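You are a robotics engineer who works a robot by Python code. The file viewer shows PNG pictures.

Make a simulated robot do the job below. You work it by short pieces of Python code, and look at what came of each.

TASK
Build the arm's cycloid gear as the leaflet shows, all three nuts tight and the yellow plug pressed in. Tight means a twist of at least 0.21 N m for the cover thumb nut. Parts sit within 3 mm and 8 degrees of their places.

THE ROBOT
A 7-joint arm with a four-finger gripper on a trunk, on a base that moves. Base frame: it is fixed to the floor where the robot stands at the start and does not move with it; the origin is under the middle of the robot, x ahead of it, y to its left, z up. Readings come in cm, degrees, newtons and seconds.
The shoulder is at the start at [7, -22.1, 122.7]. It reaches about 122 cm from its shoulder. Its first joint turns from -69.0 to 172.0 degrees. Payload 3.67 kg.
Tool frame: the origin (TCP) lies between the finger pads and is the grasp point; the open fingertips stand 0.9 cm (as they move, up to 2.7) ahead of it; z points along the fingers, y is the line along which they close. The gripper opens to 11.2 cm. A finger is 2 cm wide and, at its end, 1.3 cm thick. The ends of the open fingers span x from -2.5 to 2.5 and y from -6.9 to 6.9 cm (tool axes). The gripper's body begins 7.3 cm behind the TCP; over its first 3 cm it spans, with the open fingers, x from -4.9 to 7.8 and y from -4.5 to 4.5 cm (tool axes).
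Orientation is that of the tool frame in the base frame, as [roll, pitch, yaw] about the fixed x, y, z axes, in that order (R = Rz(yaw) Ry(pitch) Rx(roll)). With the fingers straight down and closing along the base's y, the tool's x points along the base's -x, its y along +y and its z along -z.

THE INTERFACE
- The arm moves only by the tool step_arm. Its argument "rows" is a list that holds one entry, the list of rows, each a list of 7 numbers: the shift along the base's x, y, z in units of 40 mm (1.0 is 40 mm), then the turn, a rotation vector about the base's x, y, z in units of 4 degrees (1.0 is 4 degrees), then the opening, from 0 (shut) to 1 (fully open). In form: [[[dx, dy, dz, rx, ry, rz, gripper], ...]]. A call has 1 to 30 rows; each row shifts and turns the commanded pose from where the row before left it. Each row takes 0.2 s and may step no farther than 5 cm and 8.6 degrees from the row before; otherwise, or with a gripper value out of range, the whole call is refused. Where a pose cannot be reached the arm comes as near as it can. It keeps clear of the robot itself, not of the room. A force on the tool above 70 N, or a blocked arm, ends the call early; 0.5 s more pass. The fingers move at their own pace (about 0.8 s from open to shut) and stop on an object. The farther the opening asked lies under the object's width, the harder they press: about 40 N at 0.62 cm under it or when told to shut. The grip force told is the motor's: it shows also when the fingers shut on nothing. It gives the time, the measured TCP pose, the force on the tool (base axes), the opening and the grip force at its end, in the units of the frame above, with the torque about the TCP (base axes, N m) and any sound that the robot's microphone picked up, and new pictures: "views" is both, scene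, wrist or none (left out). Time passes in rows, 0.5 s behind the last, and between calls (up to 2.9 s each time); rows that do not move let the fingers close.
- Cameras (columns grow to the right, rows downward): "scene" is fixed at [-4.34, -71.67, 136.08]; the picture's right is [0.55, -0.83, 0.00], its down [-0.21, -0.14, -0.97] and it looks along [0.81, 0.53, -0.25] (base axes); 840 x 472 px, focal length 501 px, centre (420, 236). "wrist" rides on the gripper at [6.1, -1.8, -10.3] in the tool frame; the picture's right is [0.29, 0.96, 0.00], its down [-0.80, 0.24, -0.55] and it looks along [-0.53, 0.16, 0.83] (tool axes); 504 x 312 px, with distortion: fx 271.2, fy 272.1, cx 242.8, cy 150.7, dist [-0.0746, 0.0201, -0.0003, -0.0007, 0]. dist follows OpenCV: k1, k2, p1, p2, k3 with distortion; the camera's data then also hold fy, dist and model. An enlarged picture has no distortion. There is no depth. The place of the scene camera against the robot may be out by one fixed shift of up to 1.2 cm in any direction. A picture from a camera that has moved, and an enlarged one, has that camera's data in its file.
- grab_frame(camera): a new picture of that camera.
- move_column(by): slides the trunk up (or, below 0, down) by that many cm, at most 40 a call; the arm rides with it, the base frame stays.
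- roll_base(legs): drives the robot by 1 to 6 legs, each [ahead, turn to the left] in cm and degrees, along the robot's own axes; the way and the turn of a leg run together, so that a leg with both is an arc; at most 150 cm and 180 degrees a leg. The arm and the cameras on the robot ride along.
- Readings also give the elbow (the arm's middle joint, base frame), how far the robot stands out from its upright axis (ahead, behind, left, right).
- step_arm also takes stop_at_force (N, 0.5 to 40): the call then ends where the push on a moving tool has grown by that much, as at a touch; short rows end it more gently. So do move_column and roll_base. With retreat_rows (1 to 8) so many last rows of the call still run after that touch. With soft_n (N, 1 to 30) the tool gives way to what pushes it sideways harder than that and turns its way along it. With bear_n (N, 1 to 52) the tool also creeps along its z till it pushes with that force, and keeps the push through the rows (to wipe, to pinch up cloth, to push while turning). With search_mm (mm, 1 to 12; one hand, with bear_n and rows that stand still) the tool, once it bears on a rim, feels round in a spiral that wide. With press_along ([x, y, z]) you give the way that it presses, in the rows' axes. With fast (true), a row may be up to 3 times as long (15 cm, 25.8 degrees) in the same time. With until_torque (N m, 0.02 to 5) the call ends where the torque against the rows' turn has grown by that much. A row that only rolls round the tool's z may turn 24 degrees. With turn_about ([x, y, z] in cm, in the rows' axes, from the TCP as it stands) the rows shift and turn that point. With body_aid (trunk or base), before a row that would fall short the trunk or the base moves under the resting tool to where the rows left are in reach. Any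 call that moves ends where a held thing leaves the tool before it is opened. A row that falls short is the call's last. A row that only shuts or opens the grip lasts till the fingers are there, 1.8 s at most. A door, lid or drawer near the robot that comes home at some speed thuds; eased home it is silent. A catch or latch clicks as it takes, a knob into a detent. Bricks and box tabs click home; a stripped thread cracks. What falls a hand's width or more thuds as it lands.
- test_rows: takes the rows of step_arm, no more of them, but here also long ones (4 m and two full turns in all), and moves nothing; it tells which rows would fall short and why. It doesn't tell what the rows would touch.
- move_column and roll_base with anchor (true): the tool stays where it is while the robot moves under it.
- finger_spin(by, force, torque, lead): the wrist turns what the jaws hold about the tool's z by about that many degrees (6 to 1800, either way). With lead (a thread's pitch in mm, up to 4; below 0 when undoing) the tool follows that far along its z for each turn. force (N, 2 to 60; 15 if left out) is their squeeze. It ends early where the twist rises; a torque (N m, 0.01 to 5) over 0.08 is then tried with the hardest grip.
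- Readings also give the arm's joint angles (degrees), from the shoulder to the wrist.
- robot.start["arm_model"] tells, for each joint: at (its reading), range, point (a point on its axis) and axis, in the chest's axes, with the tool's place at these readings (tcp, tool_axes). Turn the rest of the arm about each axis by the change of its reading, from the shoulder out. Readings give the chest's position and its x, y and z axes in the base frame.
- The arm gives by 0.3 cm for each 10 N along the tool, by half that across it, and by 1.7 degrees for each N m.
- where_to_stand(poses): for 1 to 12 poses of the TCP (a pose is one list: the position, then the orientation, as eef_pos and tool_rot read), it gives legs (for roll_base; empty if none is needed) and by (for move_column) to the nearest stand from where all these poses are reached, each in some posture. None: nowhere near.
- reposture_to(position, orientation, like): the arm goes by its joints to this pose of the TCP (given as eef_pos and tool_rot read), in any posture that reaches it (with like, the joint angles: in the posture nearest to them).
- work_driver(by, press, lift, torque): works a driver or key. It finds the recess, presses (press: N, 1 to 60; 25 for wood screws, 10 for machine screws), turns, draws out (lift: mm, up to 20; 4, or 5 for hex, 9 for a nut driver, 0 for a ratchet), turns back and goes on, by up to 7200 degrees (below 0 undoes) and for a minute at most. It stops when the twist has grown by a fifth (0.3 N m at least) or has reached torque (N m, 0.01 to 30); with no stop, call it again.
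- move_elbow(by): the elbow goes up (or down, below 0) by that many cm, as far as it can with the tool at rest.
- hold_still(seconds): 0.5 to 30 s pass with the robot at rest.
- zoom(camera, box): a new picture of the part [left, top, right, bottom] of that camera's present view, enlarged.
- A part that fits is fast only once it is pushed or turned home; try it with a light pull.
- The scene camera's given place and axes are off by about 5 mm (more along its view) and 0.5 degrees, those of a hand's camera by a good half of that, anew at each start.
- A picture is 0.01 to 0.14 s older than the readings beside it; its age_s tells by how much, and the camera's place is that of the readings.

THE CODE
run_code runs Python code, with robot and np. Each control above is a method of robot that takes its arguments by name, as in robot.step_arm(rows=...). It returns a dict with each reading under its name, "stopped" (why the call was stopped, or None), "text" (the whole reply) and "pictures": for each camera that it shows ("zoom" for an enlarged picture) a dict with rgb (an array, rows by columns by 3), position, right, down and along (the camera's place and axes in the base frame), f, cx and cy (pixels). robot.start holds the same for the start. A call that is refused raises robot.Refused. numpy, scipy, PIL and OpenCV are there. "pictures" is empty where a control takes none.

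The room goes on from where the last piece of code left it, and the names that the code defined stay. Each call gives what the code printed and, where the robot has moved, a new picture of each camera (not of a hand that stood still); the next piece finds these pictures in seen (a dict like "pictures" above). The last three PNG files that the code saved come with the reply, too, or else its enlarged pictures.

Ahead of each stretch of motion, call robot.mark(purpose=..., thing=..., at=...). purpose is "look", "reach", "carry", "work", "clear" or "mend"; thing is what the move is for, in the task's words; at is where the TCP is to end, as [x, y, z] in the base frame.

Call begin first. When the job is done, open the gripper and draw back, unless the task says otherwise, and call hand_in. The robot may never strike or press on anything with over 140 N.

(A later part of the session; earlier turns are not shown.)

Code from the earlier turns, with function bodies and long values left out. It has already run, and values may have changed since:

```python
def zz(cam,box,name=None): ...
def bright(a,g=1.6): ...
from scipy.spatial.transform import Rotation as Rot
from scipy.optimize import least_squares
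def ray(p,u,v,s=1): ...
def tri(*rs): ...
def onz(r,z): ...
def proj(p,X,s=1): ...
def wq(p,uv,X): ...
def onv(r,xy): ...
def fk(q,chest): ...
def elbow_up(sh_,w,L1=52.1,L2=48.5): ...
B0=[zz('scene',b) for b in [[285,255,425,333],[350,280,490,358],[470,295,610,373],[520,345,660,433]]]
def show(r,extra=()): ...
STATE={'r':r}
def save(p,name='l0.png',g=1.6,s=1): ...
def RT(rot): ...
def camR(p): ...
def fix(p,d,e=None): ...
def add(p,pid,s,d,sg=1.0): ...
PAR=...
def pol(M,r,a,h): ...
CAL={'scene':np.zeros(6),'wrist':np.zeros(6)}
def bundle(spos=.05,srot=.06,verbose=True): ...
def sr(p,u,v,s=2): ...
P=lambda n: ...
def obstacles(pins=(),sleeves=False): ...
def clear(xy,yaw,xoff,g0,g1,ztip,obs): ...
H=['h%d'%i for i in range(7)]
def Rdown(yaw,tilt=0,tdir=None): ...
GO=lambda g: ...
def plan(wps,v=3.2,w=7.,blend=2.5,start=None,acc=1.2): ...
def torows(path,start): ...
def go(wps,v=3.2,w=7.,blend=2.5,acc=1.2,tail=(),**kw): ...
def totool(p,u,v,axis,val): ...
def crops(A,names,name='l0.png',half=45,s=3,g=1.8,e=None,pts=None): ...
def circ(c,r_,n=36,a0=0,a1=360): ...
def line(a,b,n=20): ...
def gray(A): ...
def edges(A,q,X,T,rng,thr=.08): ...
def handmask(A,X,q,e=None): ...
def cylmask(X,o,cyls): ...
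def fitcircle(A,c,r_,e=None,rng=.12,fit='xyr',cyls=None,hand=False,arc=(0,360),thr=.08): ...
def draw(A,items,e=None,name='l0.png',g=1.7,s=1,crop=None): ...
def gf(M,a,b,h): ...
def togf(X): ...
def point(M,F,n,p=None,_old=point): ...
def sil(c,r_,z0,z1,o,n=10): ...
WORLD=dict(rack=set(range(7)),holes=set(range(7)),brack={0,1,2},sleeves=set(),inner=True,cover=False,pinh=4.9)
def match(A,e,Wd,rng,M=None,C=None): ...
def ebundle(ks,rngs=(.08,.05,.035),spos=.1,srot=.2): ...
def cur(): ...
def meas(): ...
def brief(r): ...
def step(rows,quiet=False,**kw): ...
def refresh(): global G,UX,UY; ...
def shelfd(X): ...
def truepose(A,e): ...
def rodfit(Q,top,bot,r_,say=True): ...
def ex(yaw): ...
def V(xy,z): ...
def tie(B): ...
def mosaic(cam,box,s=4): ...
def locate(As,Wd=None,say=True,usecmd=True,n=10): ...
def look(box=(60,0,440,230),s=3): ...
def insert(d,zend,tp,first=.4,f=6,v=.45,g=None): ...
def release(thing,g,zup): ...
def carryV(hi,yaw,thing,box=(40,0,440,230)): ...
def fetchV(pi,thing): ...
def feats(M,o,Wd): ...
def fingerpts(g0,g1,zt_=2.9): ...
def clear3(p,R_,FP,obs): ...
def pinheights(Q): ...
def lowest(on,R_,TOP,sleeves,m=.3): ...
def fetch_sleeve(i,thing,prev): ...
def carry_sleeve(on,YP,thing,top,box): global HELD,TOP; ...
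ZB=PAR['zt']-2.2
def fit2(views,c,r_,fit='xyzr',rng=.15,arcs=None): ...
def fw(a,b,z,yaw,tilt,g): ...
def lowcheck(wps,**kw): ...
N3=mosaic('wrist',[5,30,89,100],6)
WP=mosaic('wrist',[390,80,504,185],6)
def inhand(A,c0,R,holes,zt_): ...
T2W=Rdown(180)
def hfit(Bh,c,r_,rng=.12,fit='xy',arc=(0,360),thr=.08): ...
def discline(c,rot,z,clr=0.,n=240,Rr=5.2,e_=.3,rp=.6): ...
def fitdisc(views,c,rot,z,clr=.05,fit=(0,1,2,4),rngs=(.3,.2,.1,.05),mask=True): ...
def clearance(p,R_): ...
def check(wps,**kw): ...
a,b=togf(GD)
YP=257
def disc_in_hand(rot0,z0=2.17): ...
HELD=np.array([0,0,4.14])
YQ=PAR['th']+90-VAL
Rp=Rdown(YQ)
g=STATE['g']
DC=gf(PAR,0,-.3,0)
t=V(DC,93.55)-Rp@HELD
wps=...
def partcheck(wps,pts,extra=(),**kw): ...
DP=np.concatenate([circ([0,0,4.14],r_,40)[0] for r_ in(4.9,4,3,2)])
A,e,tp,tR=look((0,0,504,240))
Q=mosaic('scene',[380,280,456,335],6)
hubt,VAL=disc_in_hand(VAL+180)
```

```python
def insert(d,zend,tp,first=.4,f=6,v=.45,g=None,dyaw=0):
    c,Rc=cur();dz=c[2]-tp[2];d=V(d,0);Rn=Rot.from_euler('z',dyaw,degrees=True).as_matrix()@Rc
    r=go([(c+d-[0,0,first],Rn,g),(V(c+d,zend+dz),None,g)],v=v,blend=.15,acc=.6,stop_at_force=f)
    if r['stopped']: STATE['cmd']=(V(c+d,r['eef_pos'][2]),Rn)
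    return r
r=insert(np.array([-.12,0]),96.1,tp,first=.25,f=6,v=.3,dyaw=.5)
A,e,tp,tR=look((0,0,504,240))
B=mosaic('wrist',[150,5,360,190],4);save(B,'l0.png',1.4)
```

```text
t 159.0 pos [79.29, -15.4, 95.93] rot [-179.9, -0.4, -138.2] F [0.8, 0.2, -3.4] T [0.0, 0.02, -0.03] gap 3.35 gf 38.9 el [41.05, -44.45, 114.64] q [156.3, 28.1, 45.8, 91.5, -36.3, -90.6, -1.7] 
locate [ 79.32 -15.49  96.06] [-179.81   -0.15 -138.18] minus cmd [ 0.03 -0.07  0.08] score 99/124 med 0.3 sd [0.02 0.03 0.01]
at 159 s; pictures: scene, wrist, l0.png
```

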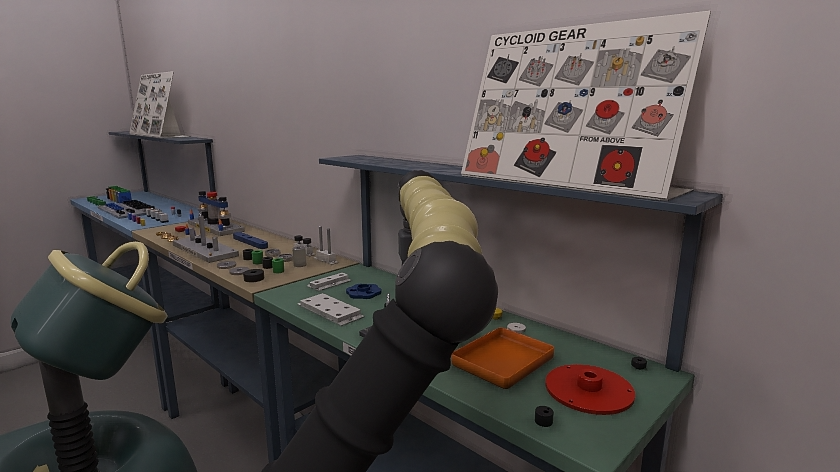

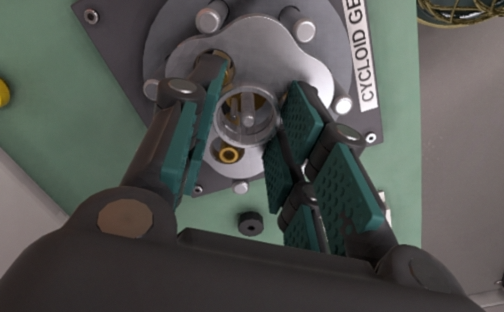

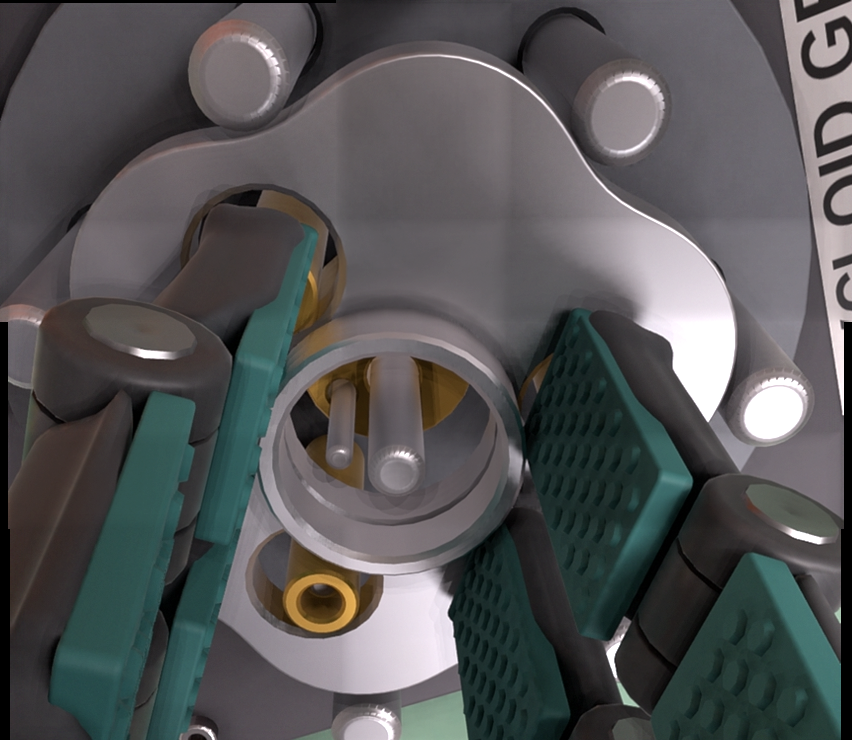

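```python
g=STATE['g'];c=cur()[0]
r=step([[.07/4,.05/4,0,0,0,0,g],[0,0,0,0,0,0,g]],quiet=True)
r=release('grey cycloid disc',4.4,99);brief(r)
WORLD['extra']=[(DC,4.9,88,89),(DC,1.8,88,90)]
A,e,tp,tR=look((0,0,504,240))
B=mosaic('wrist',[150,5,360,190],4)
xh,n,m=fitcircle(B,V(DC,89.95),1.79,e,.12,'xyz');print('hub',xh,n,m,xh[2]+.04-PAR['zt'],DC)
draw(B,[discline(DC,79.5,88.97,.08)[0][::3],circ(V(DC,89.95),1.79,24)[0]],e,g=1.4);
```

```text
t 160.4 pos [79.42, -15.32, 96.05] rot [-179.9, -0.3, -138.2] F [0.3, 0.3, 0.0] T [-0.03, 0.01, 0.04] gap 4.39 gf 0.0 el [41.34, -44.27, 114.82] q [156.2, 28.0, 45.7, 91.3, -36.3, -90.6, -1.8] 
   > mean force: [0.08, -0.18, -1.4]
locate [ 79.37 -15.41  96.09] [-179.84   -0.02 -138.17] minus cmd [ 0.01 -0.04  0.11] score 101/124 med 0.37 sd [0.03 0.03 0.01]
hub [ 79.44 -15.47  90.01   1.79] 64 0.22 2.0590980235780876 [ 79.41 -15.42  87.99]
at 160 s; pictures: scene, wrist, l0.png
```

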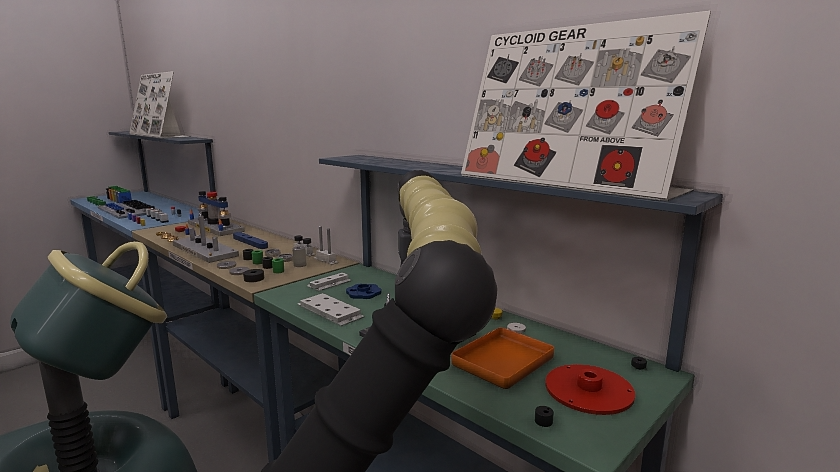

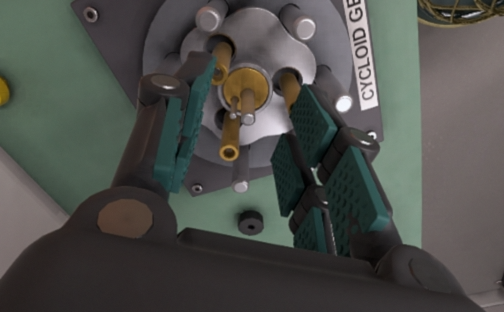

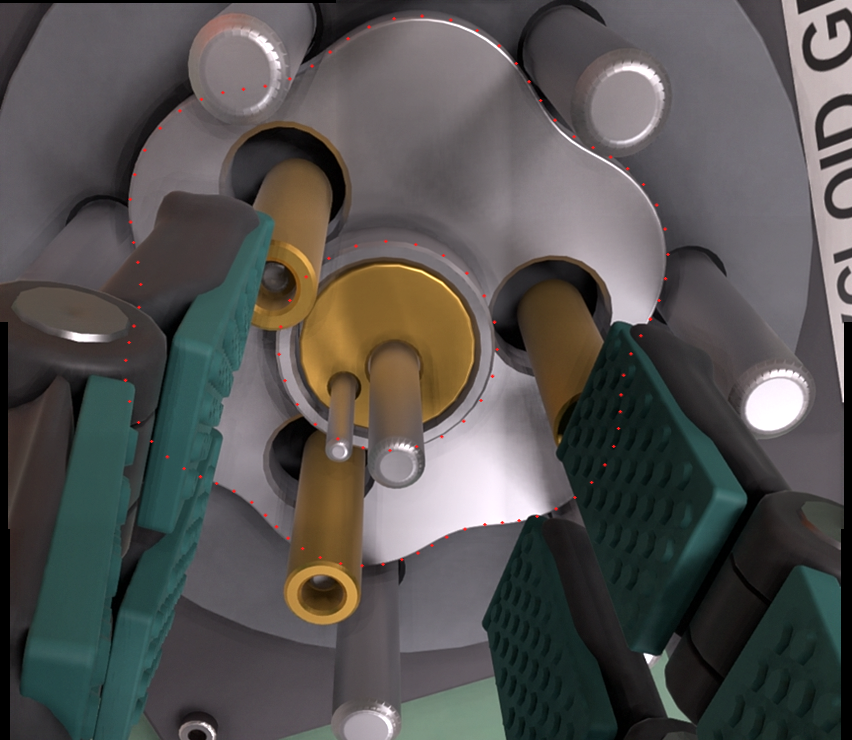

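```python
WS=np.array([94.03,-32.16,86.58]);a,b=togf(WS);print(a,b);YP=169.5
c,Rc=cur();g=STATE['g']
wps=[(c+[0,0,3],None,g),fw(3,-6,97.8,200,15,GO(4.6)),fw(a-4,b+1,92.6,175,27,GO(5.2)),fw(a,b,88.9,YP,17,GO(5.4)),fw(a,b,87.2,YP,4,GO(5.4)),fw(a,b,86.2,YP,0,GO(5.2))]
ok=check(wps,blend=1.5,w=8);lowcheck(wps,blend=1.5,w=8);assert ok>.8
robot.mark(purpose='reach',thing='white spacer',at=[float(x) for x in wps[-1][0]])
r=go(wps,blend=1.5,w=8)
A=mosaic('wrist',[185,60,311,160],6);tp,tR=truepose(A,np.zeros(6));print(tp,cur()[0]);Bh=inhand(A,0,0,0,0)
o_,m=hfit(Bh,[0,0,2.3],2.03,.3,'xy');o_,m=hfit(Bh,o_[:3],2.03,.08,'xyz');print(o_,m)
draw(Bh,[circ(T2W@o_[:3],o_[3],24)[0]],g=1.1);
```

```text
17.41839815559744 -14.096479220144818
rows 16 clearance wrist/body/wall [1.53 5.03 1.68] every row is in reach
(-0.1 -0.3 93.8|5.3) (-0.0 -0.4 95.5|5.3) (0.7 -1.6 96.2|5.3) (1.6 -3.2 96.3|5.2) (2.4 -4.9 96.5|5.3) (3.9 -6.6 96.1|5.3) (6.2 -8.2 94.8|5.0) (8.6 -9.8 93.5|5.5) (11.0 -11.4 92.3|4.7) (13.4 -13.0 91.0|4.2) (15.6 -13.6 89.4|1.6) (17.3 -14.1 88.0|1.5) (17.4 -14.1 87.3|1.9) (17.4 -14.1 86.8|2.3) (17.4 -14.1 86.2|1.9) (17.4 -14.1 86.0|1.7) 
t 164.4 pos [94.02, -32.1, 88.79] rot [179.8, -0.1, 169.3] F [-0.4, -0.5, -0.1] T [-0.01, 0.01, 0.0] gap 5.24 gf 0.0 el [49.14, -48.63, 107.24] q [143.3, 32.9, 41.6, 74.5, -46.0, -91.6, 33.8] 
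[ 94.09 -32.25  88.78] [ 94.03 -32.16  88.9 ]
[ 0.03 -0.08  2.31  2.03] 0.39
at 164 s; pictures: scene, wrist, l0.png
```

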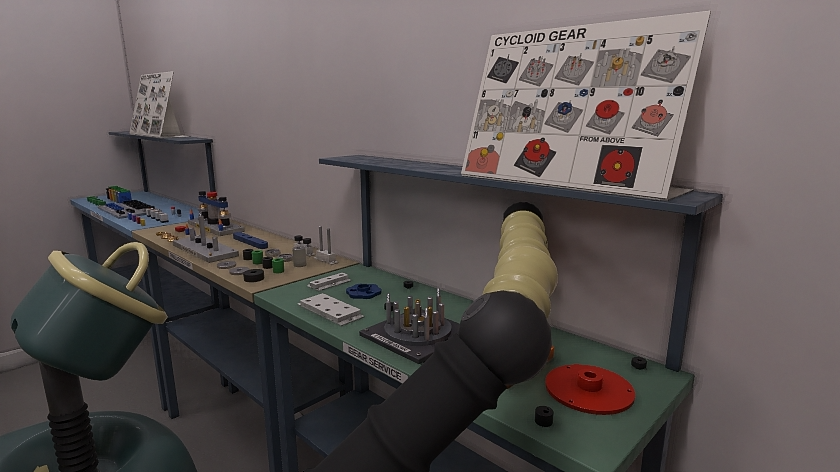

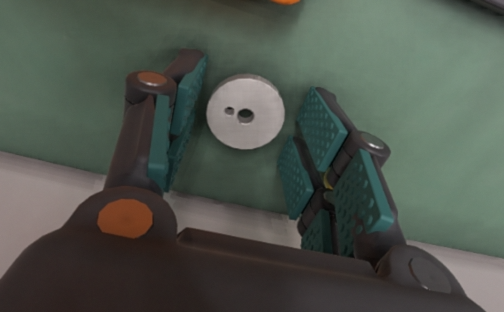

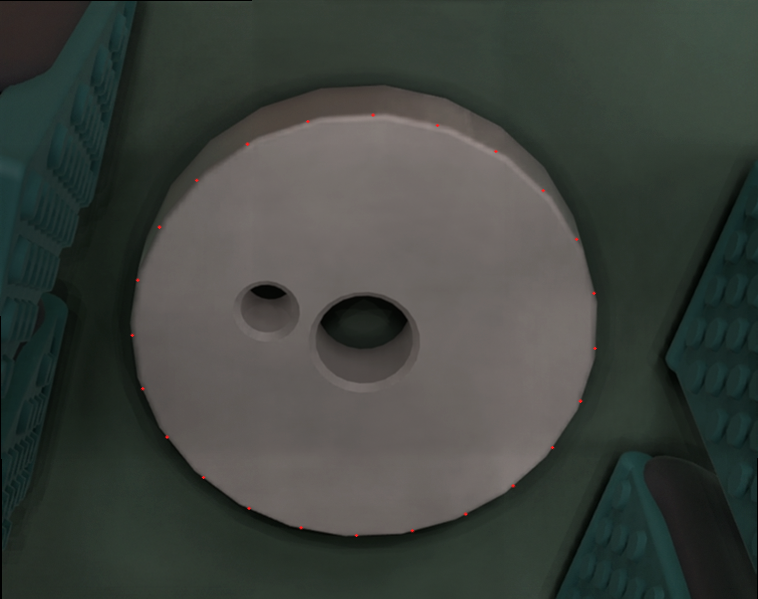

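```python
r=step([[0,0,0,0,0,0,GO(3.2)]])
def key_in_hand(R_,z0,keyguess,ecc=(0,0),g=1.3):
    A=mosaic('wrist',[200,68,292,158],6);Bh=inhand(A,0,0,0,0)
    o_,m=hfit(Bh,[0,0,z0+.02],R_,.12,'xy');o_,m=hfit(Bh,o_[:3],R_,.05,'xyz');z=o_[2]-.02
    k=np.array([np.cos(np.radians(keyguess)),np.sin(np.radians(keyguess)),0]);b0=np.array([o_[0]+ecc[0],o_[1]+ecc[1],z]);res=[]
    for dz,r1,r2 in((0,.49,.29),(.06,.43,.23)):
        b_,m2=hfit(Bh,b0+[0,0,dz],r1,.04,'xy',thr=.02);s_,m3=hfit(Bh,b_[:3]+.9*k,r2,.05,'xy',thr=.02);res+=[b_,s_]
        print('outer',o_,m,'bore',b_,m2,'key',s_,m3,'dist %.3f angle %.1f'%(np.linalg.norm(s_[:2]-b_[:2]),np.degrees(np.arctan2(*(s_-b_)[1::-1]))))
    draw(Bh,[circ(T2W@k_[:3],k_[3],16)[0] for k_ in[o_]+res],g=g,s=1.4);return Bh,o_
Bh,o_=key_in_hand(2.03,2.3,-87)
```

```text
t 166.2 pos [94.08, -32.05, 88.98] rot [179.7, -0.1, 169.3] F [1.0, 0.3, 2.9] T [-0.02, 0.04, -0.04] gap 3.96 gf 39.0 el [49.14, -48.63, 107.24] q [143.3, 32.9, 41.6, 74.5, -46.0, -91.6, 33.7] 
   > mean force: [-0.04, 0.16, 0.7]
outer [ 0.02 -0.01  2.36  2.03] 0.37 bore [ 0.01 -0.01  2.34  0.49] 0.33 key [ 0.06 -0.91  2.34  0.29] 0.23 dist 0.900 angle -86.9
outer [ 0.02 -0.01  2.36  2.03] 0.37 bore [ 0.01 -0.01  2.4   0.43] 0.53 key [ 0.06 -0.91  2.4   0.23] 0.34 dist 0.897 angle -86.8
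at 166 s; pictures: scene, wrist, l0.png
```

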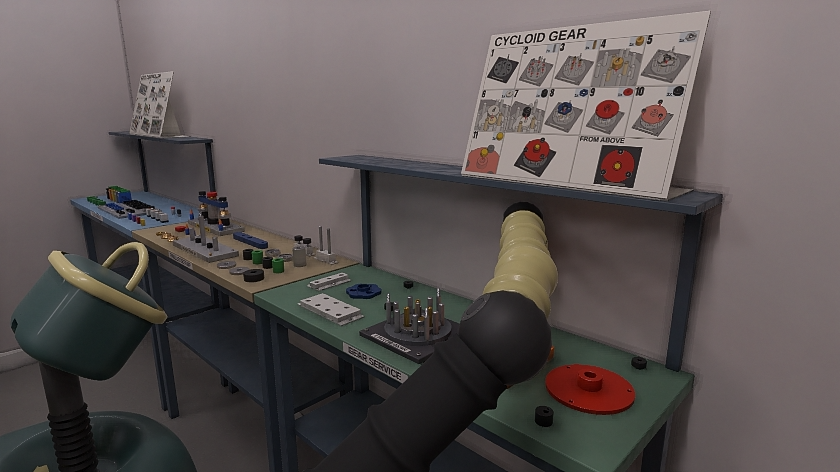

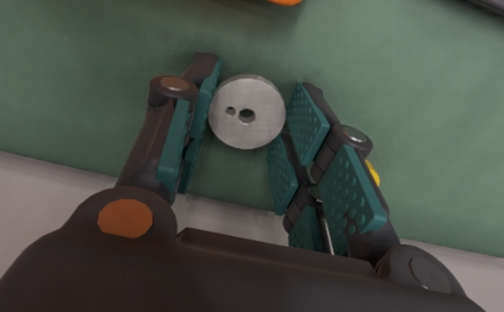

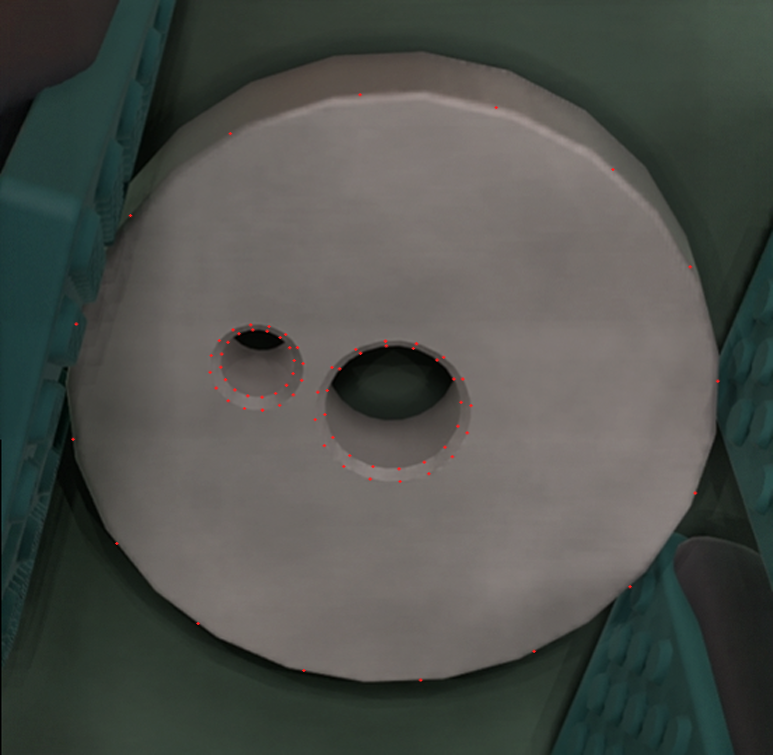

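```python
HELD=np.array([.01,-.01,3.14]);KEY=-86.9;YQ=360+PAR['th']+KEY;Rp=Rdown(YQ);t=P('c')+[0,0,.45]-Rp@HELD;g=STATE['g']
wps=[fw(a,b,87.3,YP,2,g),fw(a-1,b+.3,89.7,YP+3,20,g),fw(11,-11,94,200,25,g),fw(4,-4.5,97.6,243,10,g),(V(t,99.6),Rp,g),(t,Rp,g)]
ok=check(wps,blend=1.5,w=8);lowcheck(wps,blend=1.5,w=8);assert ok>.8
robot.mark(purpose='carry',thing='white spacer',at=[float(t[0]),float(t[1]),96.0])
r=go(wps,blend=1.5,w=8)
WORLD['extra']=[(DC,4.9,88,89),(DC,1.8,88,90),(P('c'),2.1,93.9,94.8)]
A,e,tp,tR=look((0,0,504,240))
Q=mosaic('scene',[390,280,446,325],6);save(Q,'l1.png',1.8,1.)
Bh,o_=key_in_hand(2.03,2.34,-87)
bt=tp+tR@HELD;d=P('c')-bt;print('shaft top minus bore',d,'key',np.degrees(np.arctan2(*(tR@[np.cos(np.radians(KEY)),np.sin(np.radians(KEY)),0])[1::-1])))
draw(A,[feats(PAR,A['position'],WORLD)[0]],e,s=.7,name='l2.png');
```

```text
rows 19 clearance wrist/body/wall [1.3  3.91 1.9 ] every row is in reach
(17.4 -14.1 86.6|1.9) (17.2 -14.0 87.3|1.8) (16.8 -13.9 88.0|1.3) (16.2 -13.7 88.7|1.5) (14.8 -13.0 89.7|1.7) (13.3 -12.2 90.7|2.7) (11.8 -11.4 91.7|4.1) (10.5 -10.5 92.6|5.0) (9.3 -9.3 93.3|4.9) (8.1 -8.2 94.1|4.4) (6.9 -7.1 94.8|4.1) (5.7 -6.0 95.6|3.9) (4.5 -5.0 96.4|4.0) (3.2 -3.6 96.8|4.6) (1.8 -2.0 96.7|5.4) (0.5 -0.6 96.7|5.3) (0.0 -0.0 95.8|5.2) (-0.0 0.0 94.6|5.3) (-0.0 0.0 94.2|5.3) 
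t 170.3 pos [79.61, -14.91, 97.04] rot [179.8, 0.0, -97.9] F [-0.2, 0.4, -0.6] T [0.04, 0.04, 0.04] gap 3.96 gf 39.5 el [45.65, -47.89, 109.95] q [147.0, 33.3, 61.3, 89.9, -44.8, -98.4, -34.6] 
locate [ 79.54 -15.12  97.15] [179.91  -0.01 -97.66] minus cmd [ 0.08 -0.    0.05] score 117/168 med 0.28 sd [0.02 0.01 0.02]
outer [ 0.01 -0.    2.4   2.03] 0.41 bore [ 0.   -0.01  2.38  0.49] 0.2 key [ 0.05 -0.91  2.38  0.29] 0.16 dist 0.902 angle -86.8
outer [ 0.01 -0.    2.4   2.03] 0.41 bore [ 0.   -0.01  2.44  0.43] 0.34 key [ 0.05 -0.91  2.44  0.23] 0.2 dist 0.902 angle -86.7
shaft top minus bore [-0.08  0.   -0.5 ] key -10.75550059208693
at 170 s; pictures: scene, wrist, l1.png, l0.png, l2.png
```

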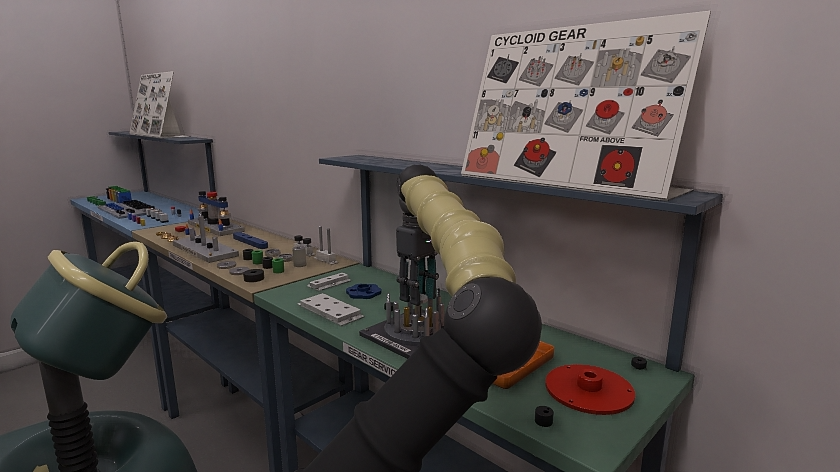

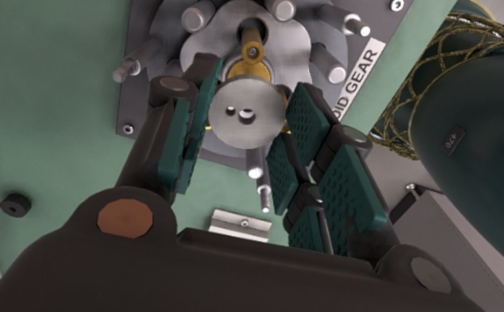

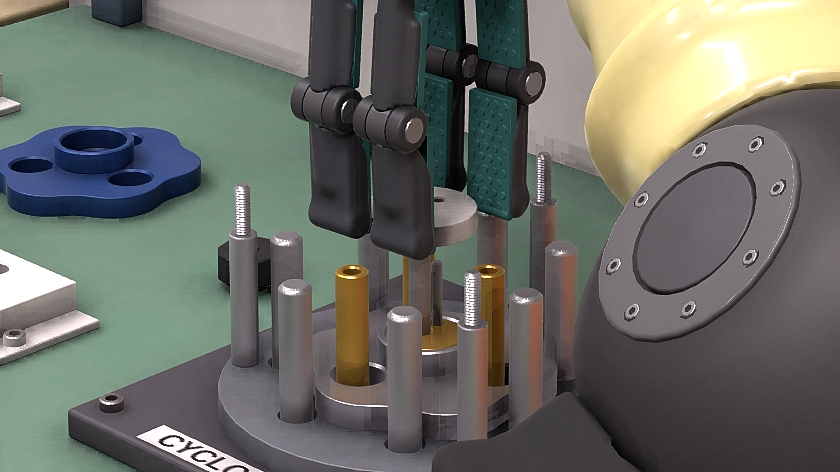

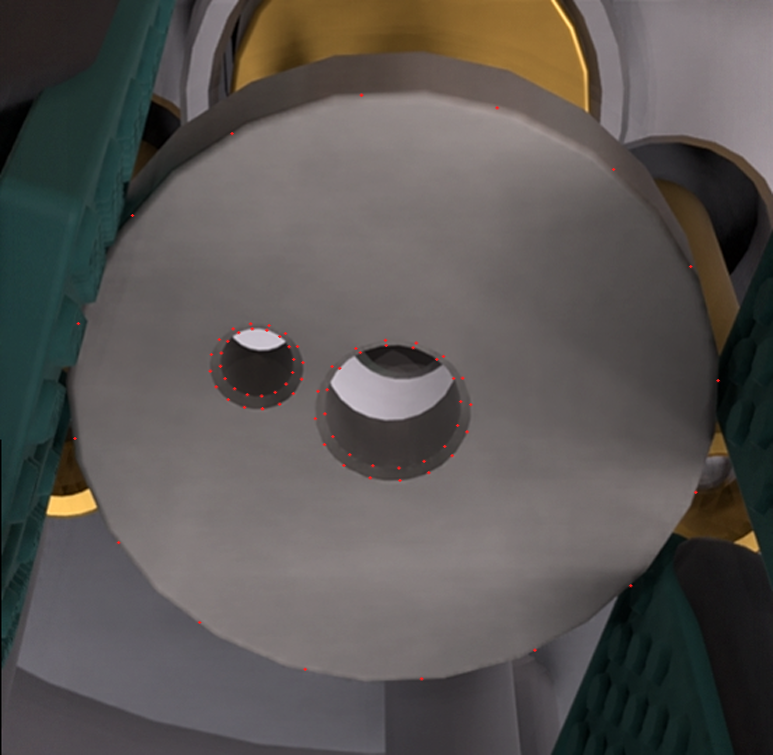

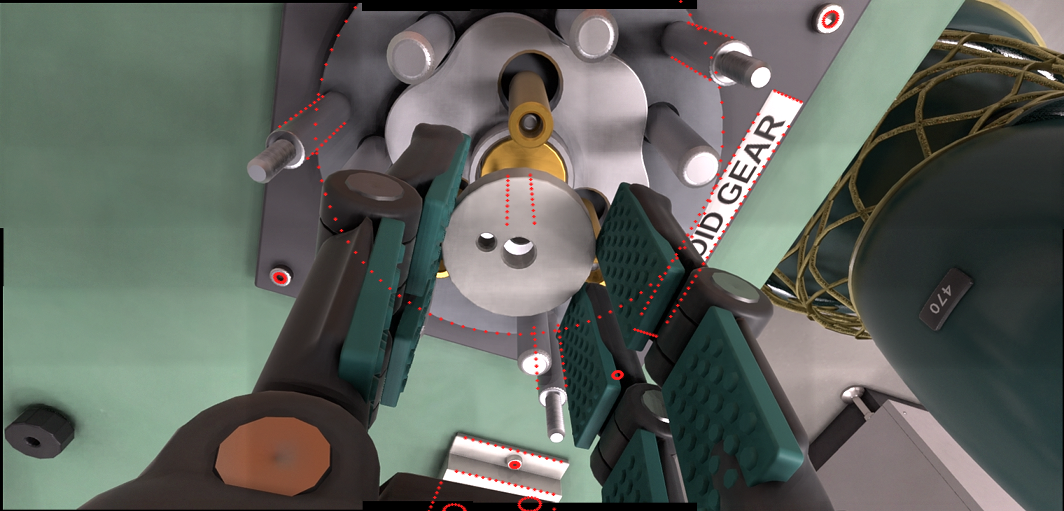

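```python
r=insert(np.array([-.08,0]),95.92,tp,first=.2,f=4,v=.25,dyaw=.3)
A,e,tp,tR=look((0,0,504,240))
Bh,o_=key_in_hand(2.03,2.34,-87);print(P('c')-(tp+tR@HELD))
```

```text
t 171.8 pos [79.52, -15.08, 96.46] rot [179.8, 0.0, -97.4] F [0.6, 0.5, -0.3] T [0.06, -0.01, -0.01] gap 3.96 gf 39.0 el [46.09, -48.28, 109.76] q [147.0, 33.5, 61.1, 90.7, -44.9, -97.8, -34.8] STOP stopped in row 5: the force on the tool changed by as much as was asked; the commanded pose now lies on the row's line, as far along as the tool got
   > stopped in row 5: the force on the tool changed by as much as was asked; the commanded pose now lies on the row's line, as far along as the tool got
locate [ 79.46 -15.14  96.51] [179.92   0.05 -97.19] minus cmd [ 0.08 -0.02  0.05] score 116/167 med 0.28 sd [0.02 0.01 0.02]
outer [ 0.01 -0.    2.4   2.03] 0.51 bore [ 0.   -0.01  2.38  0.49] 0.17 key [ 0.05 -0.91  2.38  0.29] 0.15 dist 0.902 angle -86.8
outer [ 0.01 -0.    2.4   2.03] 0.51 bore [ 0.   -0.01  2.44  0.43] 0.39 key [ 0.05 -0.91  2.44  0.23] 0.17 dist 0.902 angle -86.7
[0.01 0.02 0.14]
at 172 s; pictures: scene, wrist, l0.png
```

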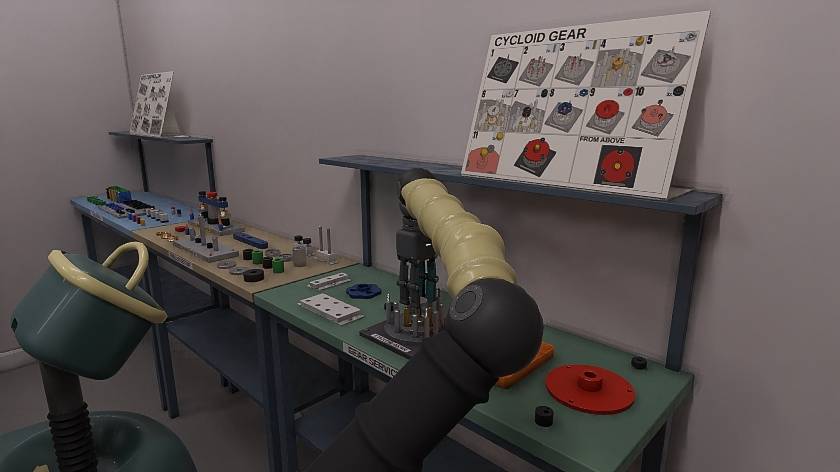

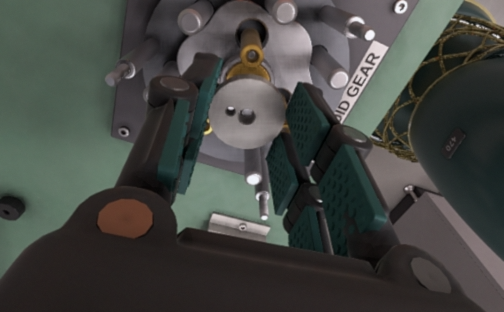

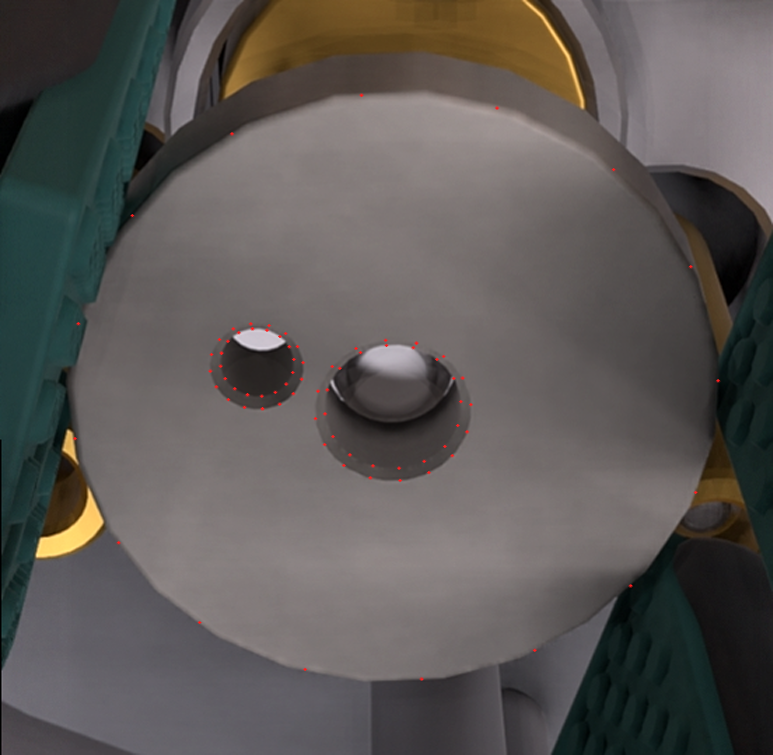

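```python
r=insert(np.array([.0,.01]),95.92,tp,first=.2,f=8,v=.25)
A,e,tp,tR=look((0,0,504,240))
Bh,o_=key_in_hand(2.03,2.34,-87);print(P('c')-(tp+tR@HELD))
```

```text
t 172.7 pos [79.51, -14.98, 96.0] rot [179.8, 0.0, -97.4] F [0.2, 1.4, 0.2] T [-0.01, -0.03, 0.0] gap 3.96 gf 39.0 el [46.06, -48.28, 109.76] q [146.9, 33.8, 60.9, 91.3, -45.0, -97.3, -34.7] 
locate [ 79.46 -15.14  96.05] [179.92   0.07 -97.18] minus cmd [ 0.09 -0.04  0.17] score 107/157 med 0.3 sd [0.02 0.01 0.02]
outer [ 0.01 -0.    2.4   2.03] 0.48 bore [ 0.01 -0.01  2.38  0.49] 0.22 key [ 0.05 -0.91  2.38  0.29] 0.18 dist 0.902 angle -86.9
outer [ 0.01 -0.    2.4   2.03] 0.48 bore [ 0.   -0.01  2.44  0.43] 0.46 key [ 0.05 -0.91  2.44  0.23] 0.33 dist 0.902 angle -86.9
[-0.    0.02  0.6 ]
at 173 s; pictures: scene, wrist, l0.png
```

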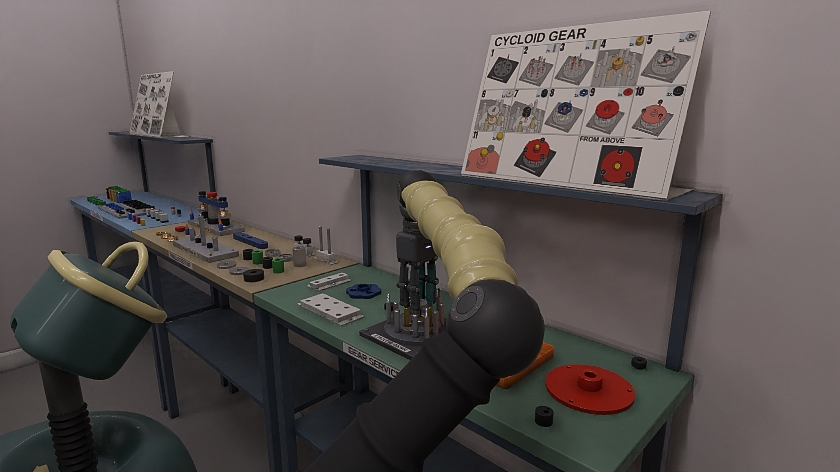

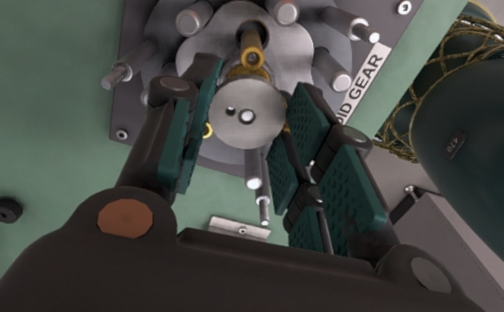

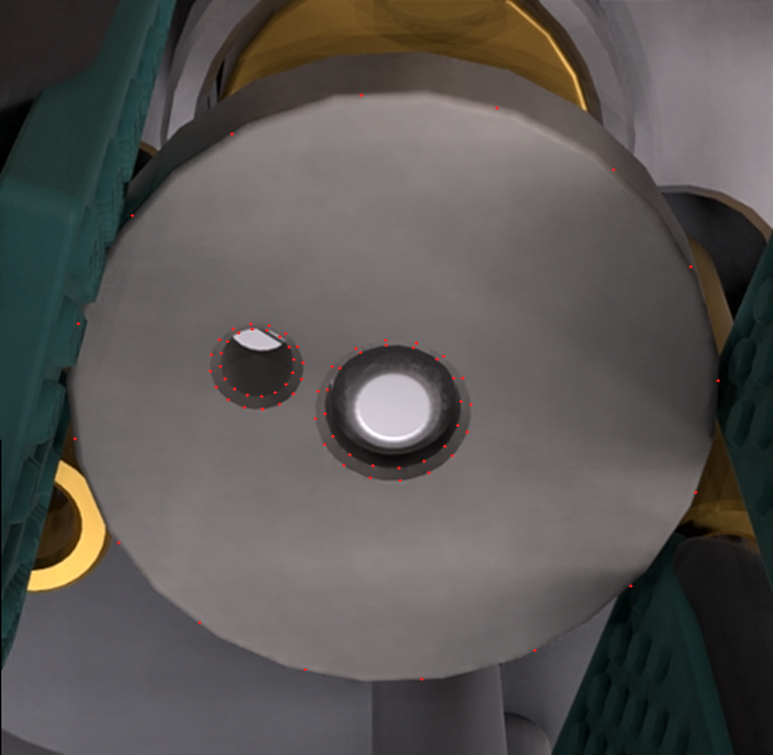

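```python
r=release('white spacer',4.7,99)
WORLD['extra']=[(DC,4.9,88,89),(P('c'),2.1,88,90.9)]
A,e,tp,tR=look((0,0,504,240))
B=mosaic('wrist',[185,30,311,140],4)
xh,n,m=fitcircle(B,V(P('c'),90.8),2.03,e,.15,'xyz');print('spacer',xh,n,m,xh[2]+.02-PAR['zt'])
draw(B,[circ(xh[:3],2.03,24)[0]],e,g=1.3);
Z3=B0[3];save(Z3,'l1.png',2.2,2)
```

```text
locate [ 79.49 -15.19  95.9 ] [-179.81   -0.24  -97.17] minus cmd [ 0.11 -0.09  0.03] score 110/147 med 0.32 sd [0.02 0.01 0.02]
spacer [ 79.44 -15.12  90.73   2.03] 64 0.34 2.7535571781679806
at 173 s; pictures: scene, wrist, l0.png, l1.png
```

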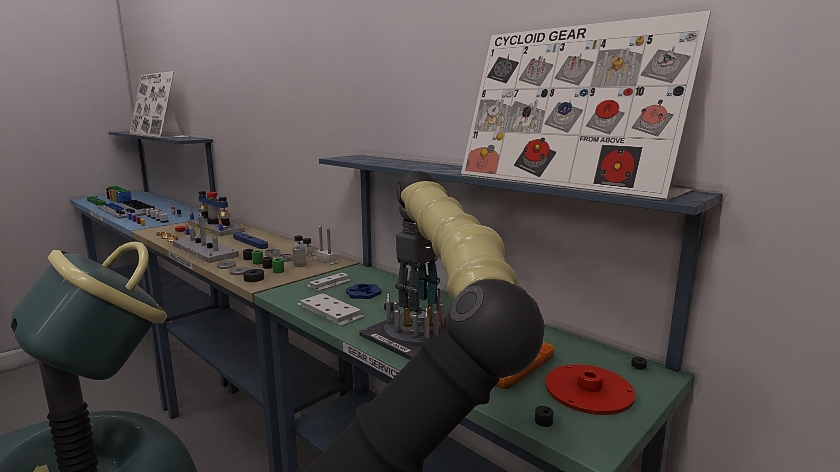

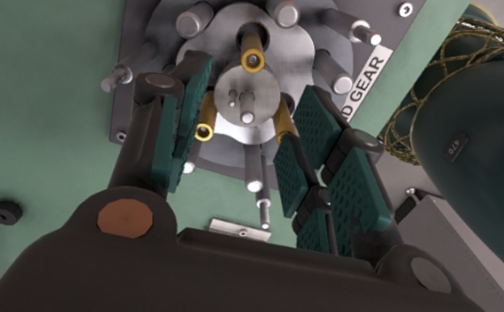

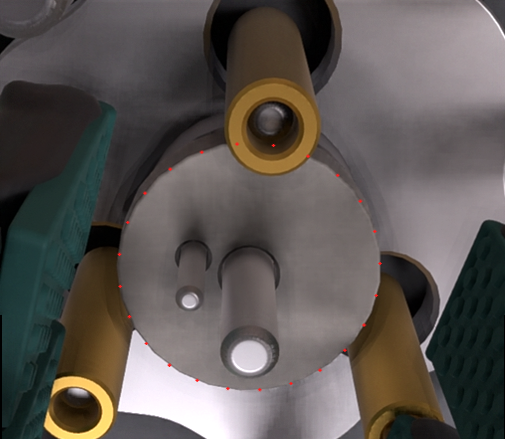

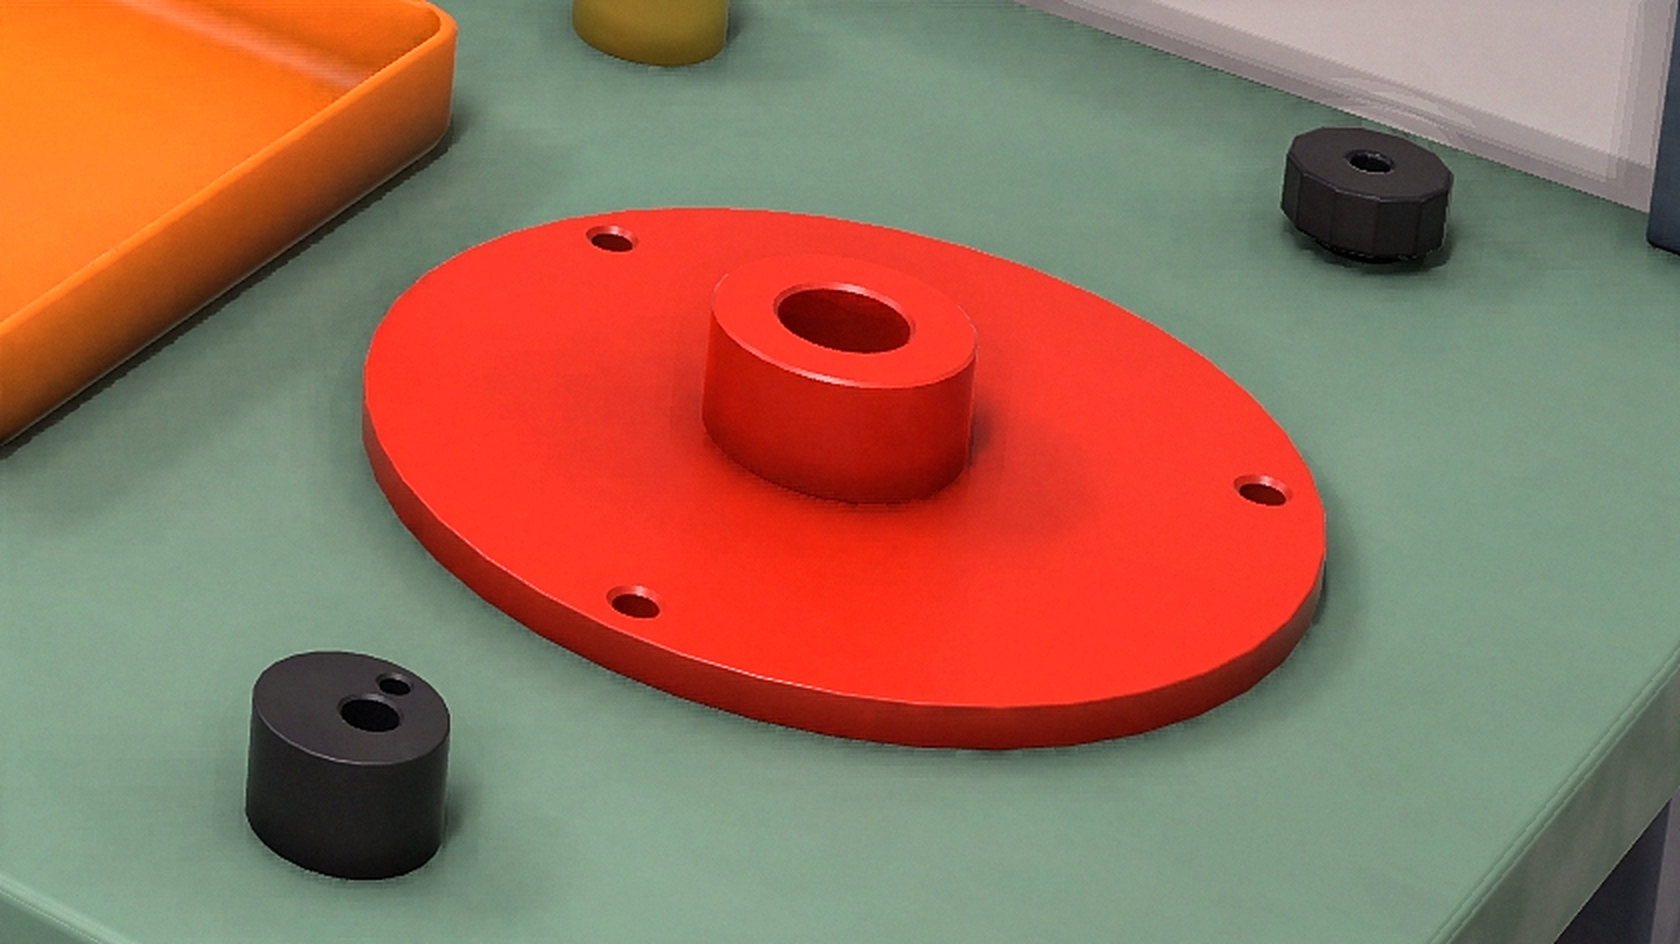

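```python
c=onz(sr(Z3,345,822),ZB);xb,n,m=fitcircle(Z3,c,1.44,None,.25,'xy',arc=(115,280));print('black foot',xb,m)
ztop=onv(sr(Z3,351,708),xb);xt,n,m=fitcircle(Z3,ztop,1.44,None,.1,'xyz',thr=.04);print('top',ztop,xt,m,ztop[2]-ZB)
BK=ztop.copy();bo=onz(sr(Z3,371,711),BK[2]);ke=onz(sr(Z3,394,684),BK[2]);print(bo,ke,np.linalg.norm(bo-ke),np.degrees(np.arctan2(*(ke-bo)[1::-1])),np.degrees(np.arctan2(*(BK-bo)[1::-1])),np.linalg.norm(BK-bo))
c=onz(sr(Z3,843,440),ZB+.7);xc,n,m=fitcircle(Z3,c,7.4,None,.5,'xyr');print('cover top',xc,m)
xf,n,m=fitcircle(Z3,V(xc,ZB),xc[3],None,.2,'xy',arc=(130,260));print('cover foot',xf,m)
for z in(.6,.7,.8):
    hs=[onz(sr(Z3,*uv),ZB+z) for uv in[(611,238),(1263,489),(635,600)]];c=np.mean(hs,0);print(z,c,[round(float(np.linalg.norm(h_-c)),2) for h_ in hs],[round(float(np.degrees(np.arctan2(*(h_-c)[1::-1]))),1) for h_ in hs])
print('hub top',onv(sr(Z3,845,318),xf))
print('nut3',tri(sr(Z3,1369,161),ray(fix(N3,CAL['wrist']),*(proj(fix(N3,CAL['wrist']),onz(sr(Z3,1369,161),ZB+1.7))[0]))))
save(N3,'l0.png',2.5);save(WP,'l1.png',1.3)
```

```text
black foot [ 64.86 -49.31  85.79   1.44] 0.15
top [ 64.87 -49.31  87.71] [ 65.03 -49.25  87.61   1.44] 0.15 1.9179391637562162
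[ 64.96 -49.59  87.71] [ 65.81 -49.64  87.71] 0.8532859309130323 -3.2811384524006533 108.45581588466575 0.2903909324234783
cover top [ 78.42 -52.74  86.49   7.59] 0.16
cover foot [ 78.37 -52.75  85.79   7.59] 0.12
0.6 [ 78.66 -52.68  86.39] [6.72, 6.75, 6.72] [49.6, -70.6, 169.3]
0.7 [ 78.49 -52.72  86.49] [6.71, 6.73, 6.71] [49.6, -70.6, 169.3]
0.8 [ 78.32 -52.76  86.59] [6.69, 6.72, 6.69] [49.6, -70.6, 169.3]
hub top [ 78.37 -52.77  88.75]
nut3 (array([ 91.25, -58.61,  87.49]), [0.0, 0.0])
at 173 s; pictures: l0.png, l1.png
```

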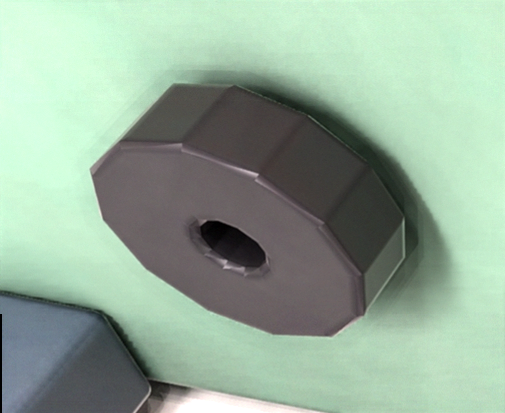

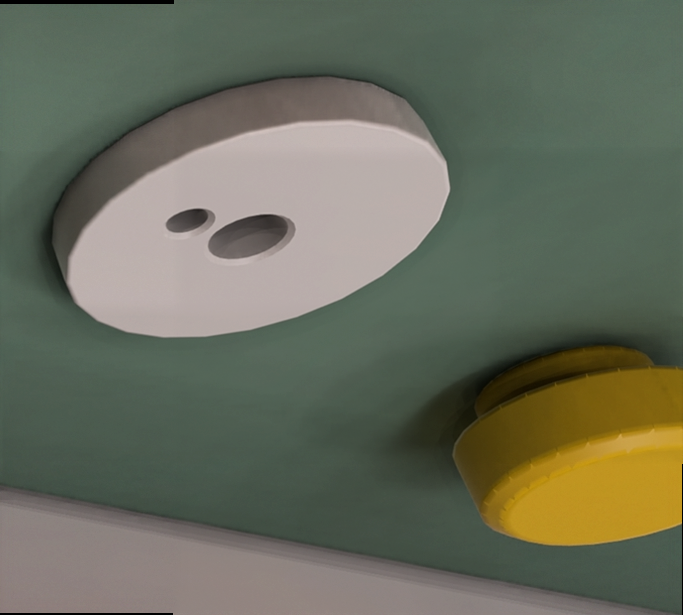

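```python
BK=np.array([64.85,-49.31,87.79]);a,b=togf(BK);YP=235
c,Rc=cur();g=STATE['g']
wps=[(c+[0,0,3.2],None,g),fw(-2,-8,97,255,0,g),fw(a,b,91.5,YP,0,GO(4.6)),fw(a,b,87.15,YP,0,GO(4.4))]
ok=check(wps,blend=2.5,w=8);lowcheck(wps,blend=2.5,w=8);assert ok>.8
robot.mark(purpose='reach',thing='black cam',at=[float(x) for x in wps[-1][0]])
r=go(wps,blend=2.5,w=8)
A=mosaic('wrist',[185,60,311,160],6);tp,tR=truepose(A,np.zeros(6));print(tp,cur()[0]);Bh=inhand(A,0,0,0,0)
o_,m=hfit(Bh,[0,0,2.1],1.44,.35,'xy',thr=.04);o_,m=hfit(Bh,o_[:3],1.44,.08,'xyz',thr=.04);print(o_,m)
draw(Bh,[circ(T2W@o_[:3],o_[3],24)[0]],g=2.2);
```

```text
rows 18 clearance wrist/body/wall [ 5.34  7.26 19.23] every row is in reach
(-0.1 0.0 93.7|5.3) (-0.1 -0.1 95.4|5.4) (-0.6 -2.2 96.3|5.9) (-1.3 -5.1 96.6|6.6) (-2.0 -8.1 96.6|7.3) (-2.7 -11.0 96.2|7.9) (-3.3 -13.9 95.6|8.5) (-3.9 -16.8 95.1|9.2) (-4.6 -19.7 94.5|9.8) (-5.2 -22.7 93.9|10.4) (-5.8 -25.6 93.4|11.1) (-6.5 -28.5 92.8|11.7) (-7.1 -31.4 92.2|12.4) (-7.7 -34.3 91.7|13.1) (-8.1 -36.0 90.4|13.7) (-8.2 -36.3 88.5|14.2) (-8.2 -36.3 87.3|14.5) (-8.2 -36.3 87.0|14.7) 
t 177.3 pos [64.9, -49.39, 89.99] rot [179.9, 0.2, -125.3] F [0.9, -0.6, -0.2] T [0.0, 0.01, -0.04] gap 4.4 gf 0.0 el [27.06, -70.53, 90.85] q [165.1, 71.2, 48.8, 106.9, -60.5, -113.8, -21.1] 
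[ 64.96 -49.4   89.95] [ 64.85 -49.31  89.85]
[-0.14  0.09  2.29  1.44] 0.67
at 177 s; pictures: scene, wrist, l0.png
```

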